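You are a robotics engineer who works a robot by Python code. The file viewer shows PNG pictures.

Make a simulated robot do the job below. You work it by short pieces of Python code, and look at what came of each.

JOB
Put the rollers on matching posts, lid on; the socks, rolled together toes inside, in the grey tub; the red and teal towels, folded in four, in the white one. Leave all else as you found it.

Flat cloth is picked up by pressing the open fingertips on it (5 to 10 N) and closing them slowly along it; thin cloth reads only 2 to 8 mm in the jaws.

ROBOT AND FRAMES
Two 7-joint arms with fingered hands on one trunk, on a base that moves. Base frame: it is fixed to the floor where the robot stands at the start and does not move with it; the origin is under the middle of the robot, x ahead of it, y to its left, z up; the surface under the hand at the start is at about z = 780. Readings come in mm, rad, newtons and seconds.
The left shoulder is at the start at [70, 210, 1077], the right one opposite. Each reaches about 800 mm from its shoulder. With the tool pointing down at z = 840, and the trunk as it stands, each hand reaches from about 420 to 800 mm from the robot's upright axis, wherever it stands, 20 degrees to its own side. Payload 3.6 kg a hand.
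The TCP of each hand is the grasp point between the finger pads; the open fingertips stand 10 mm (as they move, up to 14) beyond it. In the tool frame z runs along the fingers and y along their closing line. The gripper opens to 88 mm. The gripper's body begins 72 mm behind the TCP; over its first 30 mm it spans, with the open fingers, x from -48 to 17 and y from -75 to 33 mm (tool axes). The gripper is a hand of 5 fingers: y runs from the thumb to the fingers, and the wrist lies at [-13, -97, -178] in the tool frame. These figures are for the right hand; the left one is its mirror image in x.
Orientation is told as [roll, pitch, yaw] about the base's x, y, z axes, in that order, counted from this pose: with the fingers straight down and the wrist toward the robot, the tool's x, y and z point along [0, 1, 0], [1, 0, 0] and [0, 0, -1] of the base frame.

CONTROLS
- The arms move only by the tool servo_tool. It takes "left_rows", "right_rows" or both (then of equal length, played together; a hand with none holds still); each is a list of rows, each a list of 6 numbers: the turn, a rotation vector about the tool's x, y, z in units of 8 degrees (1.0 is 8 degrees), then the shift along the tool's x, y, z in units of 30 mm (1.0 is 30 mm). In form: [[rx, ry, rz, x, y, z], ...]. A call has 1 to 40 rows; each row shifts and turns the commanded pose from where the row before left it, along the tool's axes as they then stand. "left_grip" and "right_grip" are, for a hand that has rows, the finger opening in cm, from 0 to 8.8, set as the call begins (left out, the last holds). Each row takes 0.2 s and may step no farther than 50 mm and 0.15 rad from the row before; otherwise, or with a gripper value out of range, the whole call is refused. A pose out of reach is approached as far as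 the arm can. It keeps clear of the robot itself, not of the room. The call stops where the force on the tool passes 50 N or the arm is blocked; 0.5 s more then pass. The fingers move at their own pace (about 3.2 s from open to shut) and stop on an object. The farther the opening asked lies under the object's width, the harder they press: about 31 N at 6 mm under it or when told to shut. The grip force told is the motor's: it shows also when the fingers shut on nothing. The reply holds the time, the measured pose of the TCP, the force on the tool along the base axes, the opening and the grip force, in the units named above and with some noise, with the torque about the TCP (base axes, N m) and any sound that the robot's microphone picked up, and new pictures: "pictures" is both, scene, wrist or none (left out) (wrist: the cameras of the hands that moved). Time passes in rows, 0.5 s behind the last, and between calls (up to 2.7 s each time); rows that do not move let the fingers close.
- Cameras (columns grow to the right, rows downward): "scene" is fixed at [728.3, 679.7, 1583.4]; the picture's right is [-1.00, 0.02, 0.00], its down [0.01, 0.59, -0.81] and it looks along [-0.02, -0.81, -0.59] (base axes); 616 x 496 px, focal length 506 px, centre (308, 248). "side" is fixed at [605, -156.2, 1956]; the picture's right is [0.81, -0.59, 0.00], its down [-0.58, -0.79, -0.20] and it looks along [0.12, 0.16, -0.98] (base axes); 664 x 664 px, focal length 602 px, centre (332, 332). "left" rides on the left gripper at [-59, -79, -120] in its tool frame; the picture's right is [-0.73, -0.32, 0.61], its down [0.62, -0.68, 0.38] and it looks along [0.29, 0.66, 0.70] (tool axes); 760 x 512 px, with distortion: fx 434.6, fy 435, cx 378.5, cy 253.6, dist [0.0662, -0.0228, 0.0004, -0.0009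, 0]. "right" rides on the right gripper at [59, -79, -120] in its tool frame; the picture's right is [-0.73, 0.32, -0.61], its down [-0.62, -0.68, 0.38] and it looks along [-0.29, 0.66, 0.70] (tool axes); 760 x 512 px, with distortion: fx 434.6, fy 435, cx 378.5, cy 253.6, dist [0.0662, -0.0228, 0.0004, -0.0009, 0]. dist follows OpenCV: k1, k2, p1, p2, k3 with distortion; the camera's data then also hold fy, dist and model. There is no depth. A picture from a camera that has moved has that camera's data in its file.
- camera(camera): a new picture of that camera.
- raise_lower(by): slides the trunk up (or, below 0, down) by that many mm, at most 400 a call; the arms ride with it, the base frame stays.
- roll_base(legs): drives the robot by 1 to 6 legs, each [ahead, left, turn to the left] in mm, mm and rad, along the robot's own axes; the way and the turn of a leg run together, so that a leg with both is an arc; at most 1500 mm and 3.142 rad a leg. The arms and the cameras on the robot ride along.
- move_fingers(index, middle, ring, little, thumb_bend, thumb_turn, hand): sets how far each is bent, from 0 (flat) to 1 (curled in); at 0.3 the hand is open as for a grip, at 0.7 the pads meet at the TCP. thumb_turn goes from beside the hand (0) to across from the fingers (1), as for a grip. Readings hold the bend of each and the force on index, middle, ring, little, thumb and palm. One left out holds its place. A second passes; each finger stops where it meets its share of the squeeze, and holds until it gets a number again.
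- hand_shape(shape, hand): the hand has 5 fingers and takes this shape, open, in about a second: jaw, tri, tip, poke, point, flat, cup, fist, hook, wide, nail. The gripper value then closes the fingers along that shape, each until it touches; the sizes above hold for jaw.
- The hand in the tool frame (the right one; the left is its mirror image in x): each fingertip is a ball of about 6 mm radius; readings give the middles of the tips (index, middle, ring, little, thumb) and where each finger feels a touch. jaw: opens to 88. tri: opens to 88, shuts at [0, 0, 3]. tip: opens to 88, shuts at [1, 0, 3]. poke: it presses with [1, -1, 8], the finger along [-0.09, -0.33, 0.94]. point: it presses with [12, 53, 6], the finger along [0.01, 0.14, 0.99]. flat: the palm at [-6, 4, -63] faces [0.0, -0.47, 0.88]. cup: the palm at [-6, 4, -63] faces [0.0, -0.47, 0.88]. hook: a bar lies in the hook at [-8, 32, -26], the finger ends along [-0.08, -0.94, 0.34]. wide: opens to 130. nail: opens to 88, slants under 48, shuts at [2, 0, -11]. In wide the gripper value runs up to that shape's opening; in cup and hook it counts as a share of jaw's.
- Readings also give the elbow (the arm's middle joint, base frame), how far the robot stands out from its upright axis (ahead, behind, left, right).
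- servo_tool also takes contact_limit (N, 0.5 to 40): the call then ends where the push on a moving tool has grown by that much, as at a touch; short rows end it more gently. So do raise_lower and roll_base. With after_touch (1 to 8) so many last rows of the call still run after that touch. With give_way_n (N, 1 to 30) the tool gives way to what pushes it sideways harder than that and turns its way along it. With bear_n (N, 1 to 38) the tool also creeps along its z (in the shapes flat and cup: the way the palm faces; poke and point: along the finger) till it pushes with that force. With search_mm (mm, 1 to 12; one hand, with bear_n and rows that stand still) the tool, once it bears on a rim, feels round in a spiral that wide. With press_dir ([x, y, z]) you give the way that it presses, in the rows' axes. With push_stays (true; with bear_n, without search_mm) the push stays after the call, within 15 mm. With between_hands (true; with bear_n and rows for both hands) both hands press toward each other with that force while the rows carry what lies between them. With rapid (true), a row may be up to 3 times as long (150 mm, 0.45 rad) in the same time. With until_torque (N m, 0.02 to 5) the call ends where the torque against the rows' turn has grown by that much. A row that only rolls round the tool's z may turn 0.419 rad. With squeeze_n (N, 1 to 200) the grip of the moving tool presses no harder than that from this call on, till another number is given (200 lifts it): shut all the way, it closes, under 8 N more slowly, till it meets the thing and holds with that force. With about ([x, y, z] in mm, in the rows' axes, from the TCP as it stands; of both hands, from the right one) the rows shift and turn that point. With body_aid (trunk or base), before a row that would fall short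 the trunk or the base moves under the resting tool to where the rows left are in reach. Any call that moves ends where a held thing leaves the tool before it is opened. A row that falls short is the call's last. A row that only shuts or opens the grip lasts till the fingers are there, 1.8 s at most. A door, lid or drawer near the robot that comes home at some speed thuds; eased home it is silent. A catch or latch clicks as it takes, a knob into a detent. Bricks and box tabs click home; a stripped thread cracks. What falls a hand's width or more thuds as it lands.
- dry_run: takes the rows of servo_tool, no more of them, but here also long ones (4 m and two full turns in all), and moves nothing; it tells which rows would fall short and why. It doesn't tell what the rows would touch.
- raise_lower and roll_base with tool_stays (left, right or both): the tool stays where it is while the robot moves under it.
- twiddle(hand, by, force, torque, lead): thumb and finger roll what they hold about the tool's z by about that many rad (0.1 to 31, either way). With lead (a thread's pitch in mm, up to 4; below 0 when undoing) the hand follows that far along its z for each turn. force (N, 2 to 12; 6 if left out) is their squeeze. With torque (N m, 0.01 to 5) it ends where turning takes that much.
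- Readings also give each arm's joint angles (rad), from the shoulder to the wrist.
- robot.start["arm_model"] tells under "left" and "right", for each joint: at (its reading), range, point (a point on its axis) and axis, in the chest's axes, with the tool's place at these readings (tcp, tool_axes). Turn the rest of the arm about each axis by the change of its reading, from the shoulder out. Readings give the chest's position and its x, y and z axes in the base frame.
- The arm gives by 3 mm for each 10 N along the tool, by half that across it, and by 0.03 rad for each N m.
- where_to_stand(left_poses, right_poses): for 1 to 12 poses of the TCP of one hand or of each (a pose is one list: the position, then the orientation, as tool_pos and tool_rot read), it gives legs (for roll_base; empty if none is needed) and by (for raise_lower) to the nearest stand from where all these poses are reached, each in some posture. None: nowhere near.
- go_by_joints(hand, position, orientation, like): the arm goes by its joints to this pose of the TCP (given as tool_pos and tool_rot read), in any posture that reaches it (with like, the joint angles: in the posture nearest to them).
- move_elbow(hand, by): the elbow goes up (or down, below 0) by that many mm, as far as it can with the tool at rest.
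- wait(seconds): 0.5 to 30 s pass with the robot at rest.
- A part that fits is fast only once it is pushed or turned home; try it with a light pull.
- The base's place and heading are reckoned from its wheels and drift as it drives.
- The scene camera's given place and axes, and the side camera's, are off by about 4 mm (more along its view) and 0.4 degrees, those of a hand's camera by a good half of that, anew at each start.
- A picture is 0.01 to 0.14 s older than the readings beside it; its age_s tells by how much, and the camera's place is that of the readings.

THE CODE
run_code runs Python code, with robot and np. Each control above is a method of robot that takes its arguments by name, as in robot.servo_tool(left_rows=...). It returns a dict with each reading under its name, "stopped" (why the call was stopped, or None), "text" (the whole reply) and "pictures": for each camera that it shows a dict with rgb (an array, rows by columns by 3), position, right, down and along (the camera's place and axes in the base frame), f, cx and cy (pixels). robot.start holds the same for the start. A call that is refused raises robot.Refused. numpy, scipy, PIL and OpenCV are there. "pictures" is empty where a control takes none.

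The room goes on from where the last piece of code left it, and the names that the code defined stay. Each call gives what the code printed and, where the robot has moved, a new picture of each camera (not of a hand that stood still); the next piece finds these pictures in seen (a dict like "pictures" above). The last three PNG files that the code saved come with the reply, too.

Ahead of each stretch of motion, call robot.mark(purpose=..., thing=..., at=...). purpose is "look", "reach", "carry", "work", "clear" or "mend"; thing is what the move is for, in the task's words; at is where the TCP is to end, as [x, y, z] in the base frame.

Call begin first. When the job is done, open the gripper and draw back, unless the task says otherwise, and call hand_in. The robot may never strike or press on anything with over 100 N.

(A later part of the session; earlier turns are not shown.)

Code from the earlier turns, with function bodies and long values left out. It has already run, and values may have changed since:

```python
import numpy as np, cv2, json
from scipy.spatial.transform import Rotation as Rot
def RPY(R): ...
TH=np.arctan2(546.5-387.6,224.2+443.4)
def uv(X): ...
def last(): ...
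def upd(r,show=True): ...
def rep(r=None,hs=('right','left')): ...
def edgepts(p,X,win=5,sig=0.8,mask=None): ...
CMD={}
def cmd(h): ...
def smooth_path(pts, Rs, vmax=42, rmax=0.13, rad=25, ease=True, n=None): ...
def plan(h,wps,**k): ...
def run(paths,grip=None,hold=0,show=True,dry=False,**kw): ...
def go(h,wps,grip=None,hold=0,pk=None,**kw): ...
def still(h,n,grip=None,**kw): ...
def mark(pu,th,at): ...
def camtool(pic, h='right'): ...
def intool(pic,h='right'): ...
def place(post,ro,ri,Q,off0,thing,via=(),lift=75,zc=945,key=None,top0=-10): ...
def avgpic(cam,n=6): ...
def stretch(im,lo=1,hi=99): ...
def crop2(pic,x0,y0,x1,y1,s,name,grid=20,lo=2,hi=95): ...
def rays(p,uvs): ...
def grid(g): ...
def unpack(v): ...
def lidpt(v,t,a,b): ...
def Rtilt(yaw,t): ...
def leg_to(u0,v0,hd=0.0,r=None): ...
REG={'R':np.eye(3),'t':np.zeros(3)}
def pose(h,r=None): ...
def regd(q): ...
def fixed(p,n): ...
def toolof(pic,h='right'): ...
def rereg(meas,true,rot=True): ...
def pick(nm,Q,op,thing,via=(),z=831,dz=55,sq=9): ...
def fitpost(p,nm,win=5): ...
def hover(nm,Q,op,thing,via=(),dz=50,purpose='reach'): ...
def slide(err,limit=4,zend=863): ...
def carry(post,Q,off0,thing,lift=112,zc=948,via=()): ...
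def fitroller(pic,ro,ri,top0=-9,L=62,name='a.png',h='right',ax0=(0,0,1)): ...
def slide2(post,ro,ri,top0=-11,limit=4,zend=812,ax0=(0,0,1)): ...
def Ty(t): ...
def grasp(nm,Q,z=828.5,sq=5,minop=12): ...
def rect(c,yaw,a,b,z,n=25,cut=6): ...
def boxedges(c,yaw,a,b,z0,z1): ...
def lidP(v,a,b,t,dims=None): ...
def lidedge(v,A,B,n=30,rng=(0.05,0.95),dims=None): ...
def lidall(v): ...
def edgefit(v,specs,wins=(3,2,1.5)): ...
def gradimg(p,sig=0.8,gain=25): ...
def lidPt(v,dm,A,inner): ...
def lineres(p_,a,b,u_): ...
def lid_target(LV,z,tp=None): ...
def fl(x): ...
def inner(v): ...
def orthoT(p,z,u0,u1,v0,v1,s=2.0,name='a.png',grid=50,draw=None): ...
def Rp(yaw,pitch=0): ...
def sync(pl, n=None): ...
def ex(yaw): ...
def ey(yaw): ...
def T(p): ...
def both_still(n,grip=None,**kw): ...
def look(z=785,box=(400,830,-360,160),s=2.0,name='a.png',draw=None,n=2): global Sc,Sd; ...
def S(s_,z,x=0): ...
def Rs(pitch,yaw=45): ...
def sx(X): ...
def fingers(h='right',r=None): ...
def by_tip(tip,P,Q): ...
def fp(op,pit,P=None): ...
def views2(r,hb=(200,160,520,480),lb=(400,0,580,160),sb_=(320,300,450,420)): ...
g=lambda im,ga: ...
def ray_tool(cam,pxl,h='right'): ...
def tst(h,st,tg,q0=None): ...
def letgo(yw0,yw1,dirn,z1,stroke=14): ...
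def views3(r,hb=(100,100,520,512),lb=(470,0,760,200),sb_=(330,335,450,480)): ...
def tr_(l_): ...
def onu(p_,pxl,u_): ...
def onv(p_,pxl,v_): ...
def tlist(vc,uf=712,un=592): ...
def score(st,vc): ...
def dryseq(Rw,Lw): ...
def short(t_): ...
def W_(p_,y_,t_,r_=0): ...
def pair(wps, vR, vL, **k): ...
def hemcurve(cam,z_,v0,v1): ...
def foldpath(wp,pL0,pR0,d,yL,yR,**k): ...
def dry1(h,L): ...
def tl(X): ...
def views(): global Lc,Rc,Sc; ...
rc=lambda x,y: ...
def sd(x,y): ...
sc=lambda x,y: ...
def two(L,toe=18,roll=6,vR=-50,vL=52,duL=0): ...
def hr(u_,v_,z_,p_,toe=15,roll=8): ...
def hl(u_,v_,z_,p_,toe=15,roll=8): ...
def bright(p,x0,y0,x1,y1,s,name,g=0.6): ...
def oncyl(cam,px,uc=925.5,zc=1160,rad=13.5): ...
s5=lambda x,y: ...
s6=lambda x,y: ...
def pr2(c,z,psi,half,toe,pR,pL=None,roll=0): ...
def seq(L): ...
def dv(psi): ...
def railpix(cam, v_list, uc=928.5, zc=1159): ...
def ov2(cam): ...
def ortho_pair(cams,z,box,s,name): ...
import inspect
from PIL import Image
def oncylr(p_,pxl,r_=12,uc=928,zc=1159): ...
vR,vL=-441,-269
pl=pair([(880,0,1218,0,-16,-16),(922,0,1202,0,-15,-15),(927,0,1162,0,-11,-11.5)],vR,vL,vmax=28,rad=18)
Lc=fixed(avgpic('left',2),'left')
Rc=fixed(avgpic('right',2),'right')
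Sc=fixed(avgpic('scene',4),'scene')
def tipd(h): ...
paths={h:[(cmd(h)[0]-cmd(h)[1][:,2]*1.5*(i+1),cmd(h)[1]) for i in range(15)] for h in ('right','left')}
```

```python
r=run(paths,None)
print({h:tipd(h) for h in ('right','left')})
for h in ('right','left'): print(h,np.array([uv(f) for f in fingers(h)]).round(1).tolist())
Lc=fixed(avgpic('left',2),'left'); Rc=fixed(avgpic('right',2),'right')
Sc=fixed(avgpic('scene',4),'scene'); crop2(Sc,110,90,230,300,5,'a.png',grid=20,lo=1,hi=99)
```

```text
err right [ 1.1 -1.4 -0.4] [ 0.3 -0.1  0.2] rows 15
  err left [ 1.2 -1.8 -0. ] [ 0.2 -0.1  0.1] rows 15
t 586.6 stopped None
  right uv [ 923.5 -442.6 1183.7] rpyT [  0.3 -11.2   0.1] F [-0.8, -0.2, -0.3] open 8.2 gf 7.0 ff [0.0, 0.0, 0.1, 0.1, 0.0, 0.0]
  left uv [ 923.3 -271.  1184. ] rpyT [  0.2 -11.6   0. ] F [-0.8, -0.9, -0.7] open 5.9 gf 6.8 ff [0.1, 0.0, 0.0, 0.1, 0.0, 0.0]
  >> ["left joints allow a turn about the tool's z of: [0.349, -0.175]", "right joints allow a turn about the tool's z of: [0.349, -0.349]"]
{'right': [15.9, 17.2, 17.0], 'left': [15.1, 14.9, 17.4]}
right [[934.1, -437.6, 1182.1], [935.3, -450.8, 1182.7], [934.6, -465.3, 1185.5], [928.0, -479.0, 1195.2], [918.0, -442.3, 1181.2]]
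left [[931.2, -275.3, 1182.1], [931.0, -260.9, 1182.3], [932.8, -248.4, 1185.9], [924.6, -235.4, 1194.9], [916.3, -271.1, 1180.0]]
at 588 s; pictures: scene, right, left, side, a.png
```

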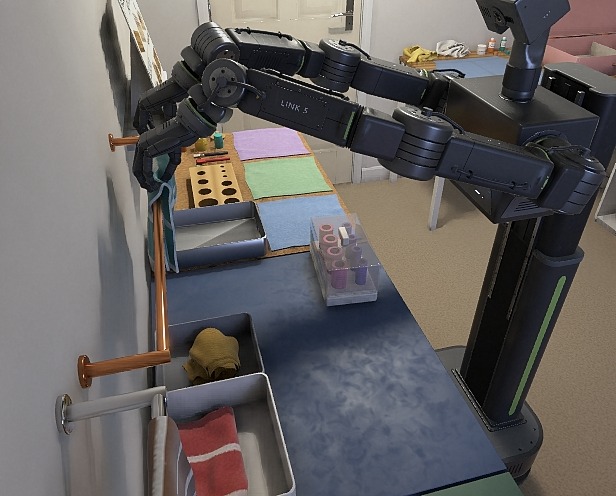

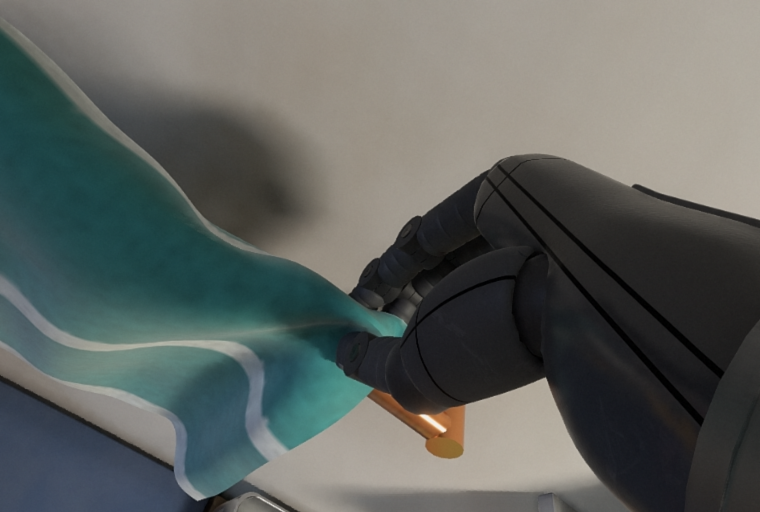

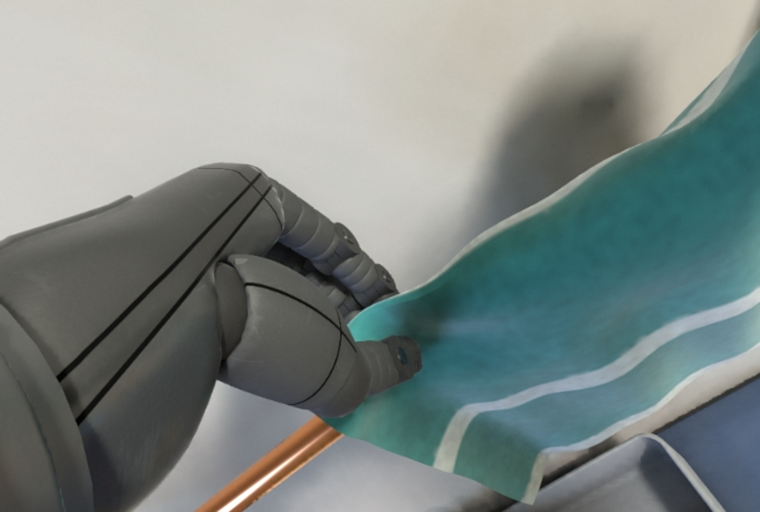

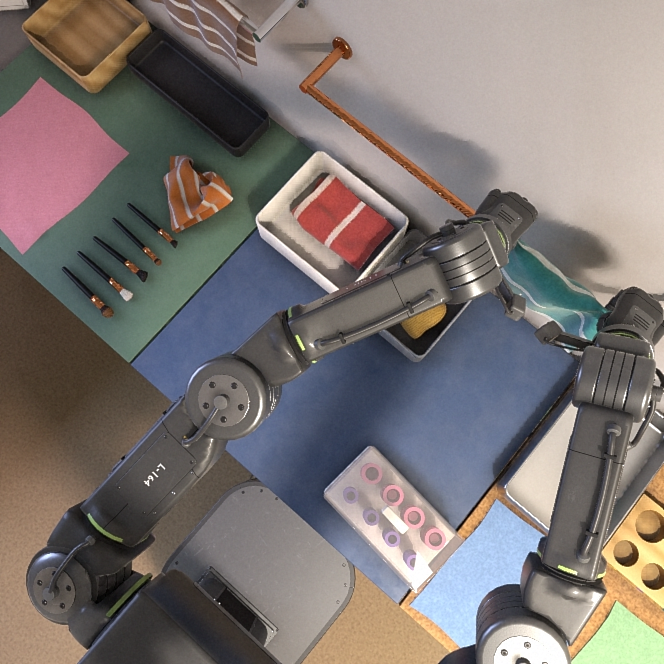

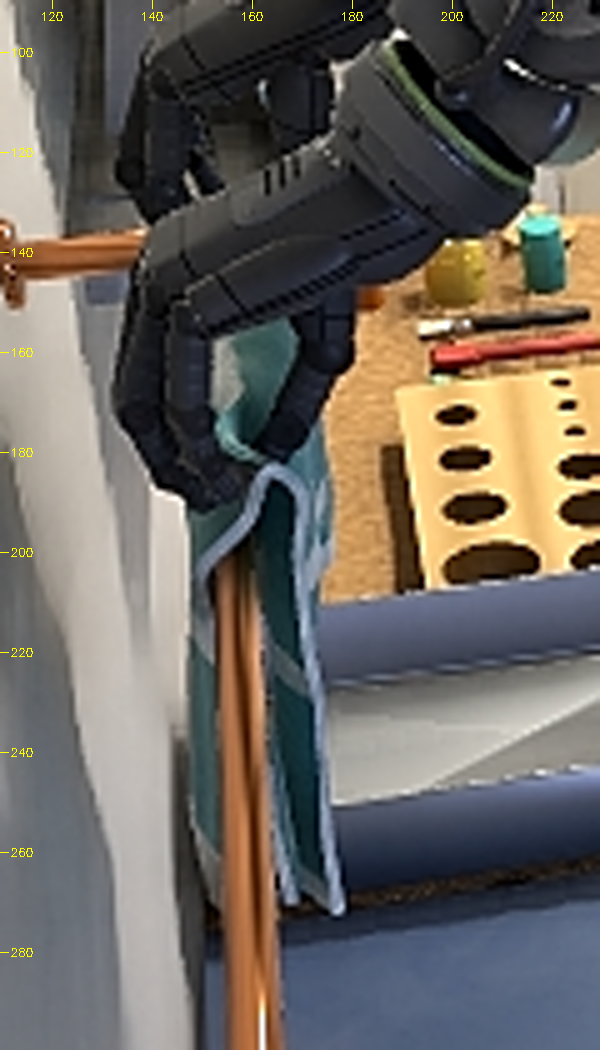

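```python
pl=pair([(900,0,1262,0,-16,-16),(815,0,1292,0,-12,-12),(735,0,1170,0,0,0)],vR,vL,vmax=26,rad=50)
print(len(pl['right']), short(run(dict(pl),dry=True)))
print(np.array([uv(p[0]) for p in pl['right']]).round(0).tolist())
```

```text
13 every row is in reach
[[919.0, -441.0, 1196.0], [912.0, -441.0, 1221.0], [903.0, -441.0, 1244.0], [886.0, -441.0, 1263.0], [864.0, -441.0, 1275.0], [840.0, -441.0, 1282.0], [815.0, -441.0, 1278.0], [796.0, -441.0, 1262.0], [782.0, -441.0, 1241.0], [768.0, -441.0, 1220.0], [754.0, -441.0, 1199.0], [740.0, -441.0, 1177.0], [735.0, -441.0, 1170.0]]
at 588 s; pictures: scene, side
```

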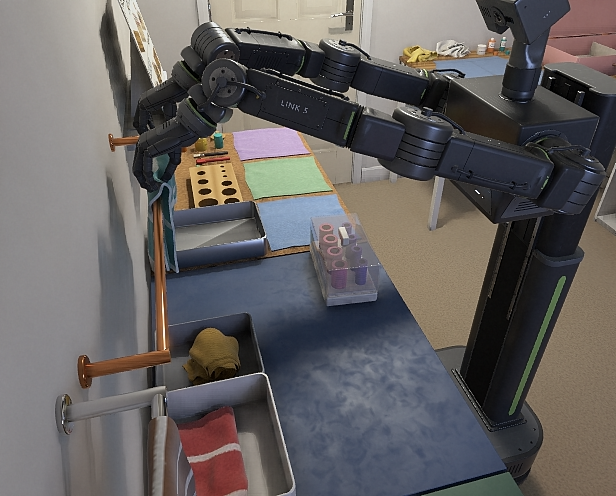

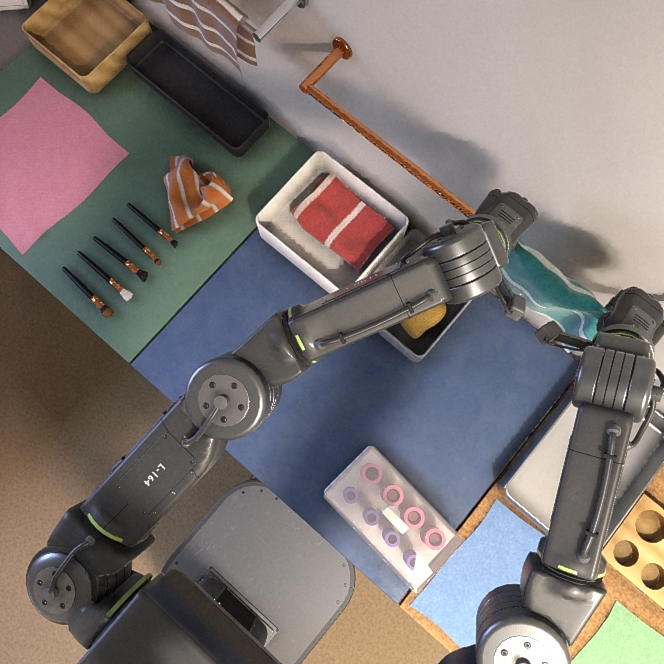

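```python
mark('carry','teal towel',T((735,vR,1170)))
r=run(pl,0,squeeze_n=7.5)
print({h:tipd(h) for h in ('right','left')})
Lc=fixed(avgpic('left',2),'left'); Rc=fixed(avgpic('right',2),'right')
Sc=fixed(avgpic('scene',4),'scene'); crop2(Sc,200,100,330,310,5,'a.png',grid=20,lo=1,hi=99)
```

```text
err right [ 0.8 -2.  -0.4] [0.4 0.2 0. ] rows 13
  err left [ 1.  -2.7 -0.4] [-0.3  0.1  0.1] rows 13
t 591.9 stopped None
  right uv [ 735.3 -443.2 1169.6] rpyT [0.4 0.1 0. ] F [-0.3, 0.1, 0.0] open 5.9 gf 8.0 ff [0.0, 0.0, 0.1, 0.0, 0.0, 0.1]
  left uv [ 735.4 -271.9 1169.6] rpyT [-0.2  0.2  0.1] F [-0.4, -0.3, 0.0] open 5.6 gf 7.7 ff [0.1, 0.0, 0.0, 0.0, 0.1, 0.1]
  >> ["left joints allow a turn about the tool's z of: [1.571, -1.047]", "right joints allow a turn about the tool's z of: [1.047, -1.571]"]
{'right': [15.1, 17.1, 17.8], 'left': [15.9, 15.6, 18.2]}
at 595 s; pictures: scene, right, left, side, a.png
```

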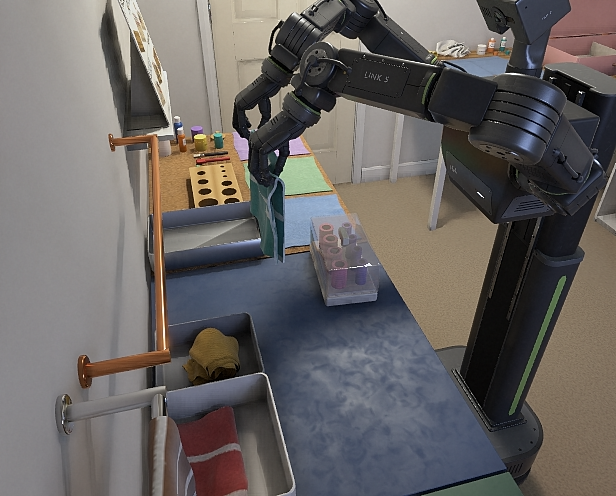

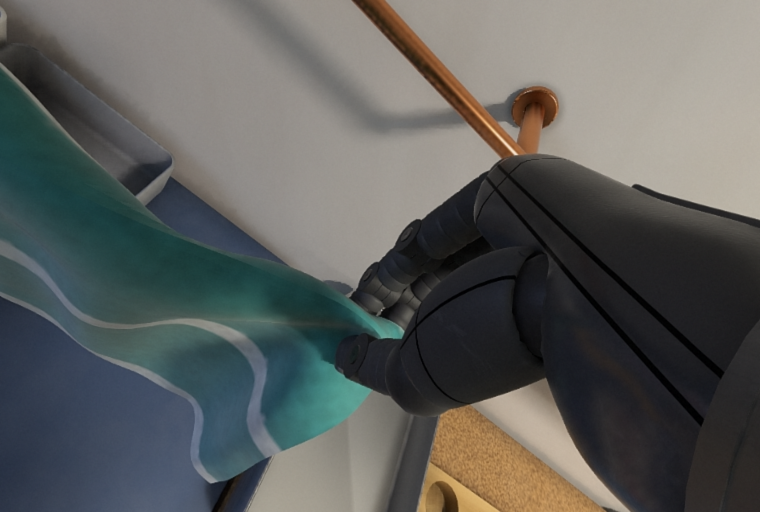

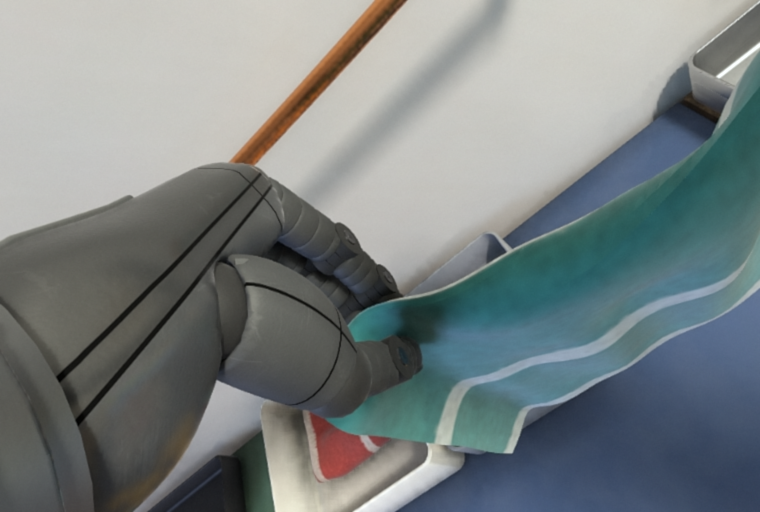

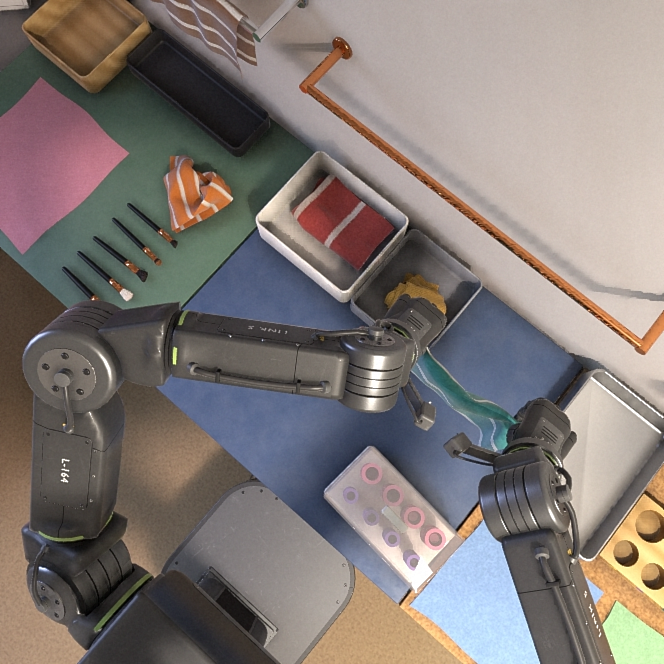

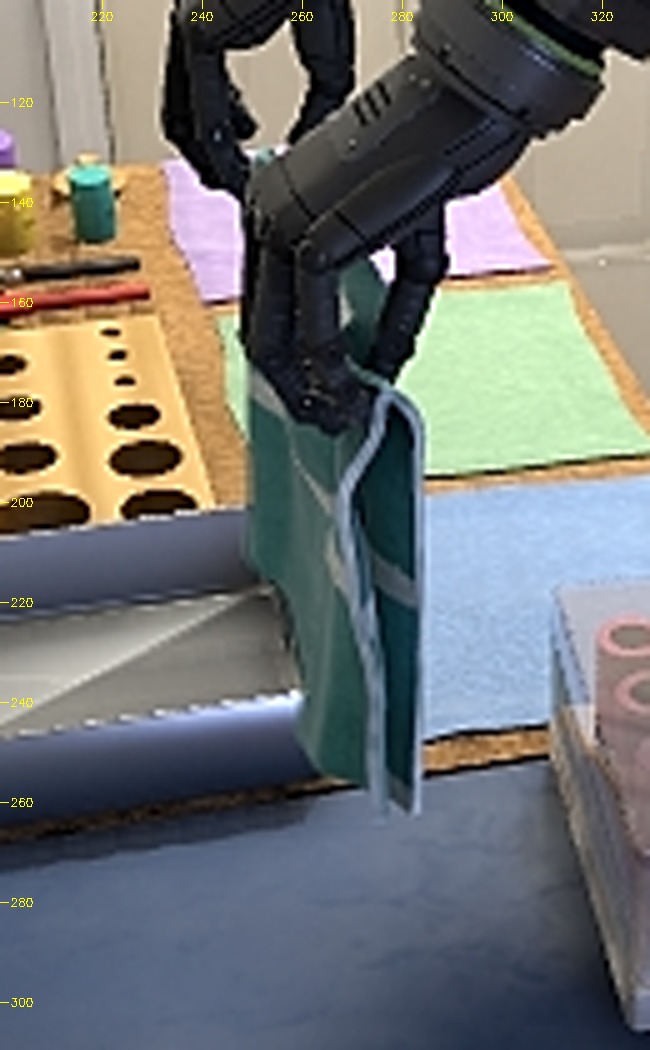

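```python
lg=leg_to(168,-33); print(lg)
mark('carry','teal towel',T((734,vR+318,1170)))
r=robot.roll_base(legs=[lg]); upd(r); CMD['left']=None; CMD['right']=None
print([l for l in r['text'].split('\n') if not l.startswith(('left_','right_'))])
print({h:tipd(h) for h in ('right','left')})
x_,y_,th_=r['robot x, y, heading']; print(uv(np.array([x_,y_,0])), np.degrees(th_-TH))
```

```text
[0.019221529056965878, 318.2908004677079, -0.009331072713697458]
t 597.0 stopped None
  right uv [ 733.1 -135.5 1169.5] rpyT [ 0.5  0.1 -0.5] F [-0.2, 0.0, -0.4] open 5.9 gf 7.6 ff [0.1, 0.0, 0.0, 0.0, 0.1, 0.0]
  left uv [ 735.2   36.4 1170. ] rpyT [ 0.2  0.1 -0.4] F [-0.5, 0.1, 0.1] open 5.6 gf 7.9 ff [0.1, 0.0, 0.0, 0.0, 0.0, 0.0]
['clock: 597.0', 'trunk travel left (down, up): [-699.0, 241.0]', 'robot x, y, heading: [172.9, 0.9, 0.23]', 'stands out: [610.0, 270.0, 400.0, 410.0]', 'chest position: [177.0, -0.7, 1162.7]', 'chest axes: [[0.974, 0.2267, -0.0031], [-0.2267, 0.974, 0.0023], [0.0036, -0.0015, 1.0]]']
{'right': [15.1, 17.1, 17.8], 'left': [15.9, 15.6, 18.2]}
[168.41 -39.16   0.  ] -0.21021404884552097
at 597 s; pictures: scene, right, left, side
```

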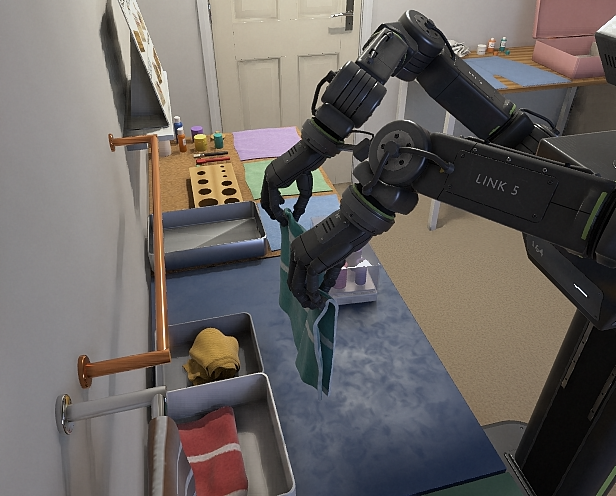

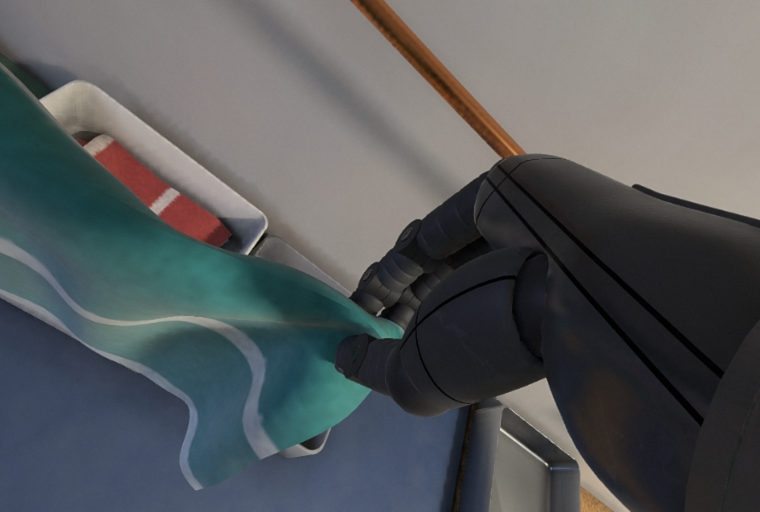

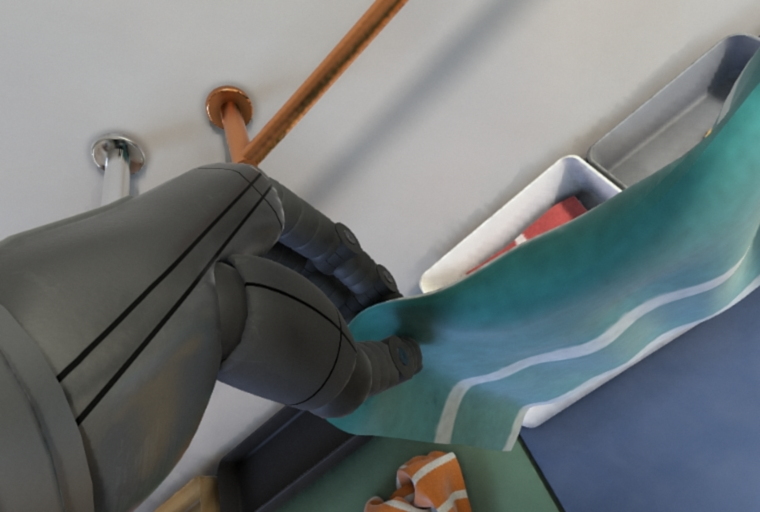

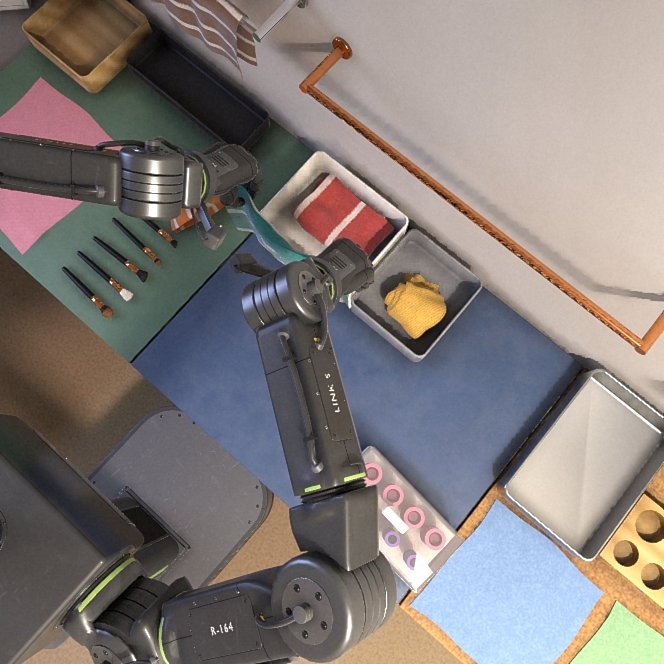

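```python
Lc=fixed(avgpic('left',3),'left'); Rc=fixed(avgpic('right',3),'right'); Sd=fixed(avgpic('side',3),'side'); Sc=fixed(avgpic('scene',4),'scene')
crop2(Sc,255,190,365,420,4.5,'a.png',grid=20,lo=1,hi=99)
ortho_pair([Sd,Lc,Rc],861,(770,1000,-130,140),2.2,'b.png')
```

```text
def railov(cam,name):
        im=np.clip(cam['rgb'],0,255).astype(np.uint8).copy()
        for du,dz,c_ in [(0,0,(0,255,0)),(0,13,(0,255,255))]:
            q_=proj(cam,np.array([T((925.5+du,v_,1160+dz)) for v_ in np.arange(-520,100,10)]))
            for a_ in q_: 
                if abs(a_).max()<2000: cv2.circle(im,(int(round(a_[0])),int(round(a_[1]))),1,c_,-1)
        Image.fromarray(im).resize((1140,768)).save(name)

at 598 s; pictures: a.png, b.png
```

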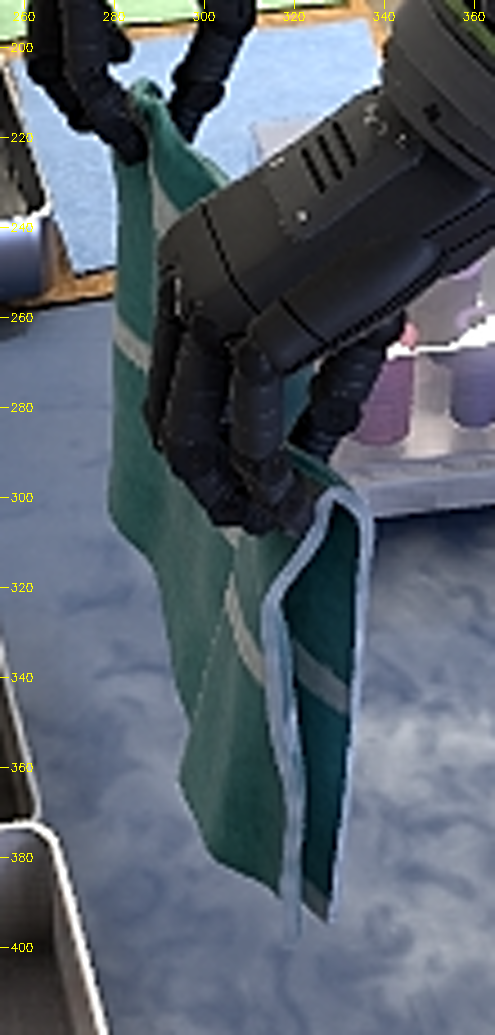

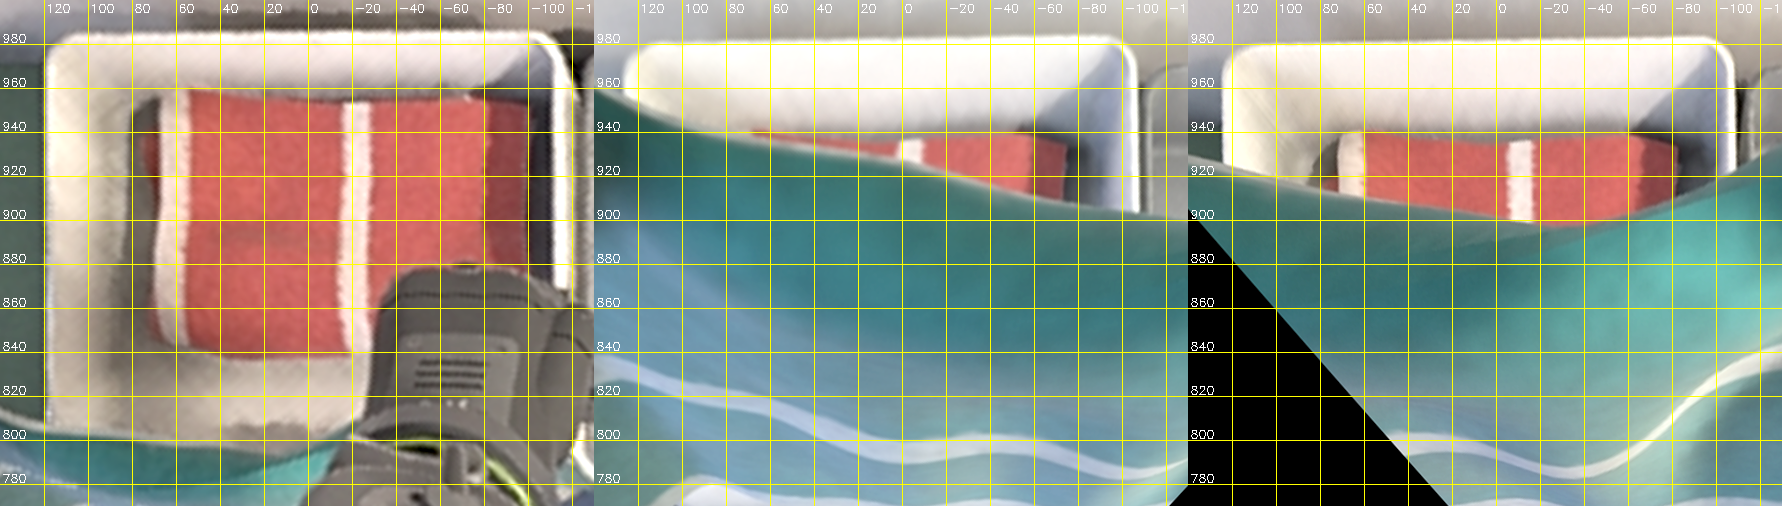

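```python
print(REG)
print(railpix(Lc,[-100,-50,0,40,70]), railpix(Rc,[-260,-220,-180,-150]))
ortho_pair([Sd,Lc,Rc],861,(930,1010,-140,-60),6,'a.png')
ortho_pair([Sd,Lc,Rc],861,(930,1010,70,150),6,'b.png')
ortho_pair([Sd,Lc],1159,(900,1020,30,150),6,'c.png')
```

```text
{'R': array([[ 1., -0.,  0.],
       [ 0.,  1.,  0.],
       [ 0.,  0.,  1.]]), 't': array([-4.06, -1.75,  0.  ])}
[None, None, (0, -1.2, 15.1), (40, -1.3, 14.7), (70, 12.1, 41.7)] [None, None, (-180, 0.0, 14.7), (-150, -0.4, 15.1)]
at 598 s; pictures: a.png, b.png, c.png
```

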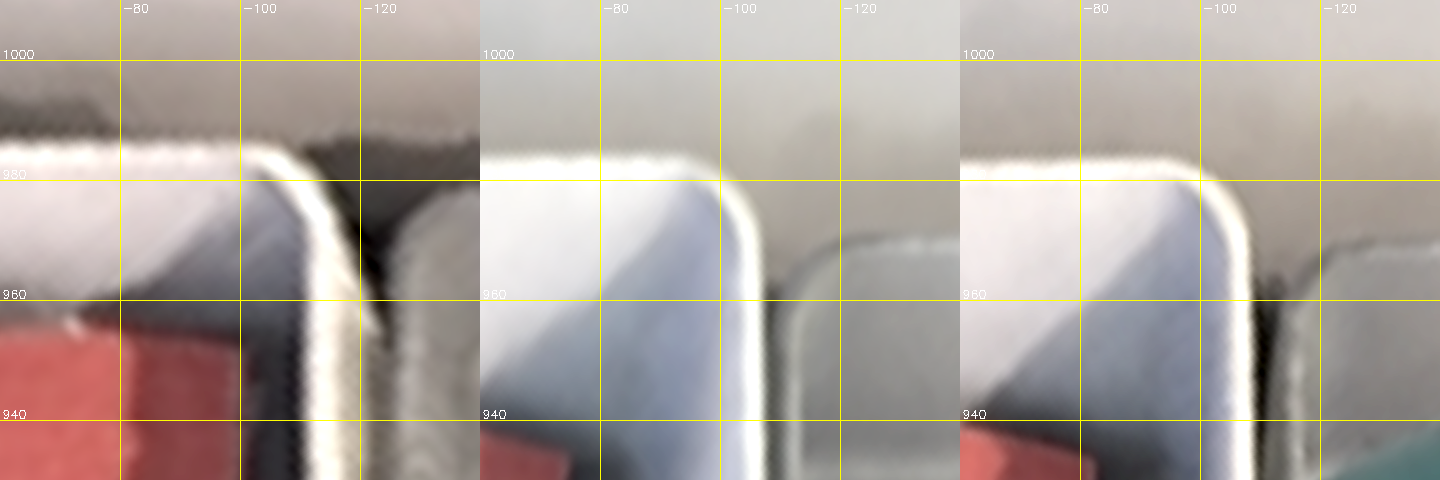

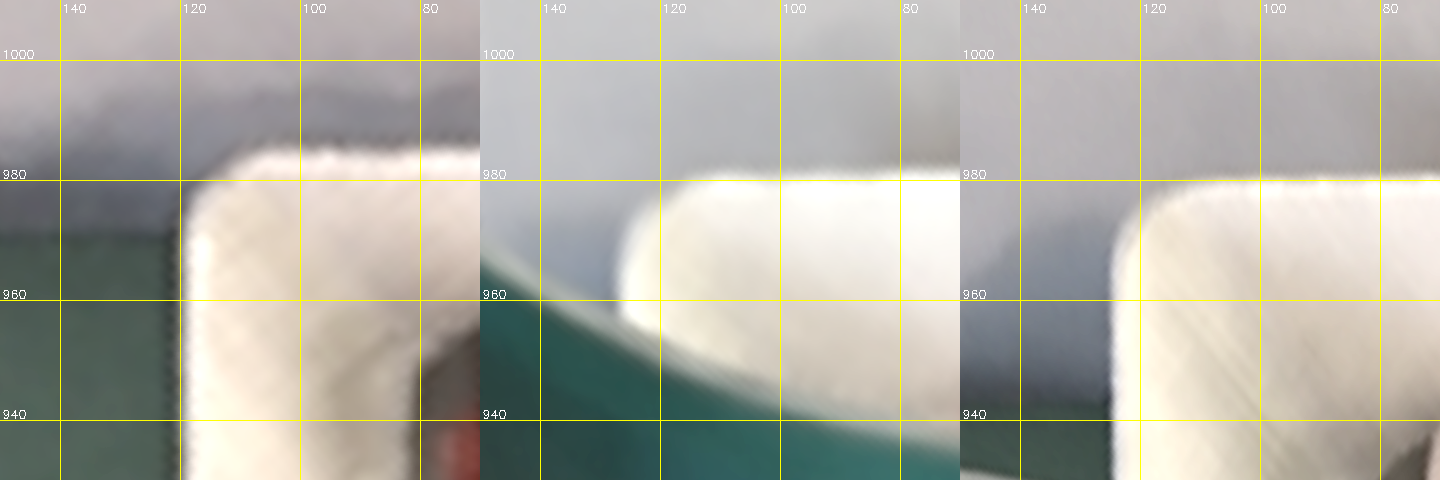

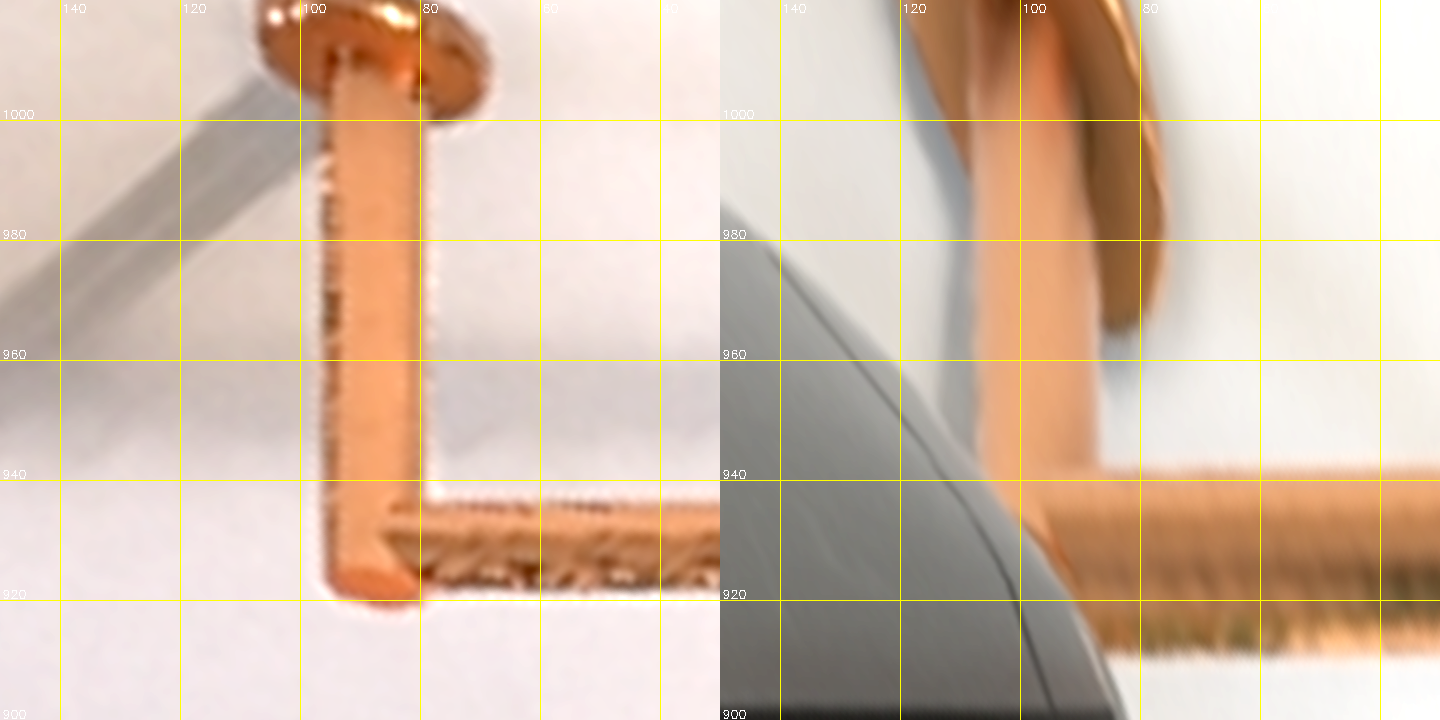

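```python
th_=np.radians(-0.35); R2_=np.array([[np.cos(th_),-np.sin(th_)],[np.sin(th_),np.cos(th_)]])
m_=np.array([(975,-110.),(975,120.),(928,0)]); t2_=(m_-[975,0])@R2_.T+[975+3,-7.5]
rereg([T((*a,0)) for a in m_],[T((*a,0)) for a in t2_])
rep()
from scipy.interpolate import PchipInterpolator
def pairstate():
    (pr_,Rr_),(pl_,Rl_)=cmd('right'),cmd('left'); a,b=uv(pr_),uv(pl_); e=b-a
    psi=np.degrees(np.arctan2(-e[0],e[1])); ang=lambda R_:np.degrees(RPY(Rot.from_euler('z',-TH).as_matrix()@R_))
    ar,al=ang(Rr_),ang(Rl_)
    return np.array([(a[0]+b[0])/2,(a[1]+b[1])/2,(a[2]+b[2])/2,psi,np.hypot(e[0],e[1])/2,(ar[2]-al[2])/2,ar[1],al[1],(ar[0]-al[0])/2])
def pp2(x): return pr2(x[:2],x[2],x[3],x[4],x[5],x[6],x[7],x[8])
def pairpath(wps,vmax=30,rmax=0.11,ease=(True,True),start=None):
    # waypoints (u,v,z,psi,half,toe,pitchR,pitchL,roll); smooth in these parameters so the spacing stays as given
    K_=np.array([pairstate() if start is None else start]+[np.array(w,float) for w in wps])
    def cost(a,b):
        A_,B_=pp2(a),pp2(b)
        return max(max(np.linalg.norm(A_[i][0]-B_[i][0])/vmax,Rot.from_matrix(A_[i][1].T@B_[i][1]).magnitude()/rmax) for i in (0,1))
    s=np.r_[0,np.cumsum([max(cost(K_[i],K_[i+1]),1e-3) for i in range(len(K_)-1)])]
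    f=PchipInterpolator(s,K_); ss=np.linspace(0,s[-1],300); X_=f(ss)
    c=np.r_[0,np.cumsum([cost(X_[i],X_[i+1]) for i in range(len(X_)-1)])]
    n=int(np.ceil(c[-1]+0.5*sum(ease))); w=np.ones(n)
    if ease[0]: w[0]=0.5
    if ease[1]: w[-1]=0.5
    tt=np.cumsum(w)/w.sum()*c[-1]
    Xs=f(np.interp(tt,c,ss))
    return seq([pp2(x) for x in Xs]),Xs
print(pairstate().round(1))
```

```text
rereg deg -0.35 shift [ 4.65 -6.5 ] res [[0.0, 0.0], [0.0, 0.0], [0.0, 0.0]]
t 597.0 stopped None
  right uv [ 735.3 -141.5 1169.5] rpyT [ 0.5  0.1 -0.9] F [-0.2, 0.0, -0.4] open 5.9 gf 7.6 ff [0.1, 0.0, 0.0, 0.0, 0.1, 0.0]
  left uv [ 738.4   30.4 1170. ] rpyT [ 0.2  0.1 -0.8] F [-0.5, 0.1, 0.1] open 5.6 gf 7.9 ff [0.1, 0.0, 0.0, 0.0, 0.0, 0.0]
[ 736.9  -55.6 1169.7   -1.    86.    -0.1    0.1    0.1    0.1]
at 598 s; pictures: none, as the robot has not moved
```

```python
psi=50; C=np.array([605.,-38]); d_=dv(psi); F_=C+62*d_
def wp_(s,z,p,half=88,toe=15,ps=psi): return (*(F_+s*d_),z,ps,half,toe,p,p,0)
lay=[(600,-118,1065,30,87,10,5,5,0),wp_(-195,965,8),wp_(-140,925,12),wp_(-80,885,16),wp_(-30,838,21),wp_(0,804,25)]
pl,Xs=pairpath(lay,vmax=26)
print(len(Xs)); print(Xs.round(0)); print(short(run(dict(pl),dry=True)))
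for h in ('right','left'):
    P_,Q_=pl[h][-1]; print(h,[uv(P_+Q_@np.array(f)).round(0).tolist() for f in last()[h+'_fingertips']])
```

```text
26
[[ 729.  -60. 1165.    1.   86.    1.    0.    0.    0.]
 [ 712.  -69. 1156.    4.   86.    2.    1.    1.    0.]
 [ 696.  -77. 1145.    8.   86.    3.    2.    2.    0.]
 [ 680.  -85. 1134.   11.   86.    4.    2.    2.    0.]
 [ 665.  -92. 1122.   15.   86.    5.    3.    3.    0.]
 [ 650.  -99. 1110.   18.   87.    7.    3.    3.    0.]
 [ 634. -105. 1097.   22.   87.    8.    4.    4.    0.]
 [ 619. -111. 1083.   25.   87.    9.    4.    4.    0.]
 [ 605. -116. 1069.   29.   87.   10.    5.    5.    0.]
 [ 590. -121. 1055.   32.   87.   11.    5.    5.    0.]
 [ 575. -126. 1041.   36.   87.   12.    6.    6.    0.]
 [ 560. -130. 1027.   40.   87.   13.    6.    6.    0.]
 [ 545. -133. 1012.   44.   88.   13.    6.    6.    0.]
 [ 532. -137.  995.   47.   88.   14.    7.    7.    0.]
 [ 521. -140.  974.   50.   88.   15.    8.    8.    0.]
 [ 525. -133.  953.   50.   88.   15.    9.    9.    0.]
 [ 539. -117.  939.   50.   88.   15.   10.   10.    0.]
 [ 553. -100.  927.   50.   88.   15.   12.   12.    0.]
 [ 567.  -84.  913.   50.   88.   15.   13.   13.    0.]
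 [ 580.  -67.  900.   50.   88.   15.   15.   15.    0.]
 [ 594.  -52.  885.   50.   88.   15.   16.   16.    0.]
 [ 606.  -37.  868.   50.   88.   15.   18.   18.    0.]
 [ 618.  -23.  851.   50.   88.   15.   20.   20.    0.]
 [ 629.  -10.  833.   50.   88.   15.   22.   22.    0.]
 [ 640.    3.  814.   50.   88.   15.   24.   24.    0.]
 [ 645.    9.  804.   50.   88.   15.   25.   25.    0.]]
every row is in reach
right [[710.0, -40.0, 798.0], [724.0, -44.0, 797.0], [737.0, -48.0, 801.0], [748.0, -54.0, 811.0], [709.0, -54.0, 805.0]]
left [[584.0, 66.0, 798.0], [577.0, 76.0, 799.0], [572.0, 90.0, 800.0], [563.0, 100.0, 812.0], [571.0, 60.0, 806.0]]
at 598 s; pictures: scene, side
```

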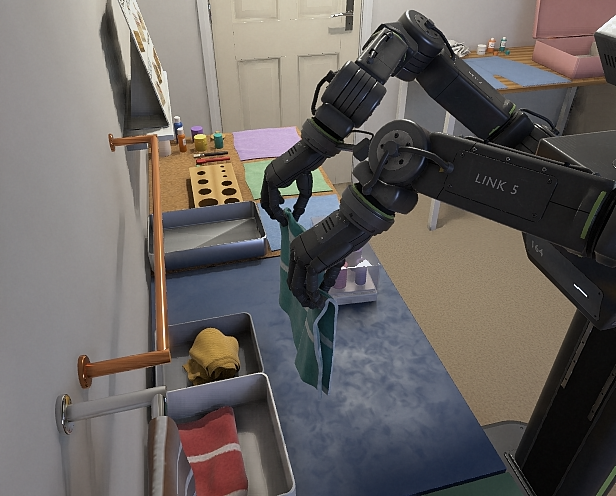

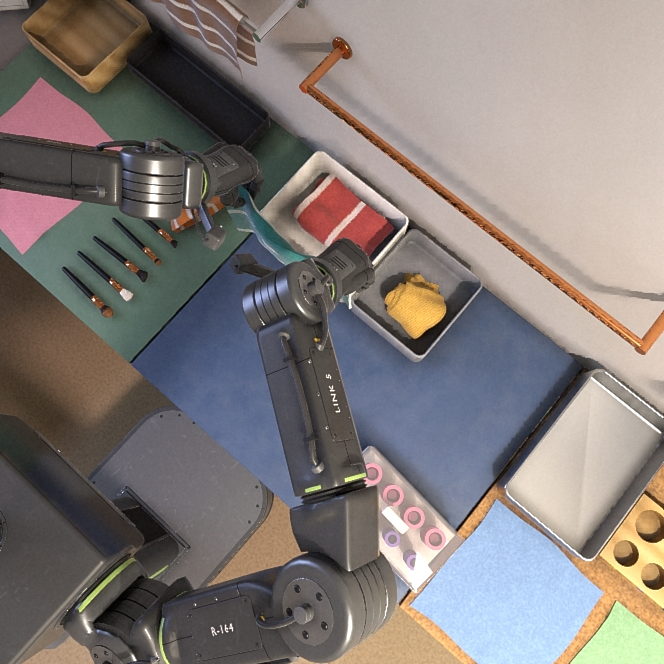

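```python
C=np.array([598.,-38]); F_=C+62*d_
lay=[(598,-116,1065,30,87,10,5,5,0),wp_(-192,965,8),wp_(-138,925,12),wp_(-80,885,16),wp_(-30,838,21),wp_(0,805,25)]
pl,Xs=pairpath(lay,vmax=26)
t_=short(run(dict(pl),dry=True)); print(t_)
if t_.startswith('every row'):
    mark('work','teal towel',pl['right'][-1][0])
    r=run(pl,None)
    print({h:tipd(h) for h in ('right','left')})
    look(790,(410,810,-250,150),2.5,'a.png')
    Sc=fixed(avgpic('scene',4),'scene'); crop2(Sc,270,330,500,496,4.5,'b.png',grid=20,lo=1,hi=99)
```

```text
every row is in reach
  err right [-0.3  2.7 -0.1] [-0.2  0.  -0.1] rows 26
  err left [-0.1  1.5 -0.5] [-0.2  0.1 -0.1] rows 26
t 604.6 stopped None
  right uv [705.5 -44.4 804.9] rpyT [ 0.  25.2 64.9] F [-1.1, 0.4, -0.2] open 5.0 gf 7.6 ff [0.0, 0.1, 0.0, 0.0, 0.0, 0.1]
  left uv [570.6  67.6 804.5] rpyT [ 0.  25.2 34.9] F [-0.8, 0.2, 0.4] open 5.6 gf 7.2 ff [0.0, 0.0, 0.1, 0.0, 0.0, 0.0]
  >> ["left joints allow a turn about the tool's z of: [1.222, -1.571]", "right joints allow a turn about the tool's z of: [1.745, -0.698]"]
{'right': [15.1, 17.1, 17.8], 'left': [14.5, 15.5, 18.1]}
at 605 s; pictures: scene, right, left, side, a.png, b.png
```

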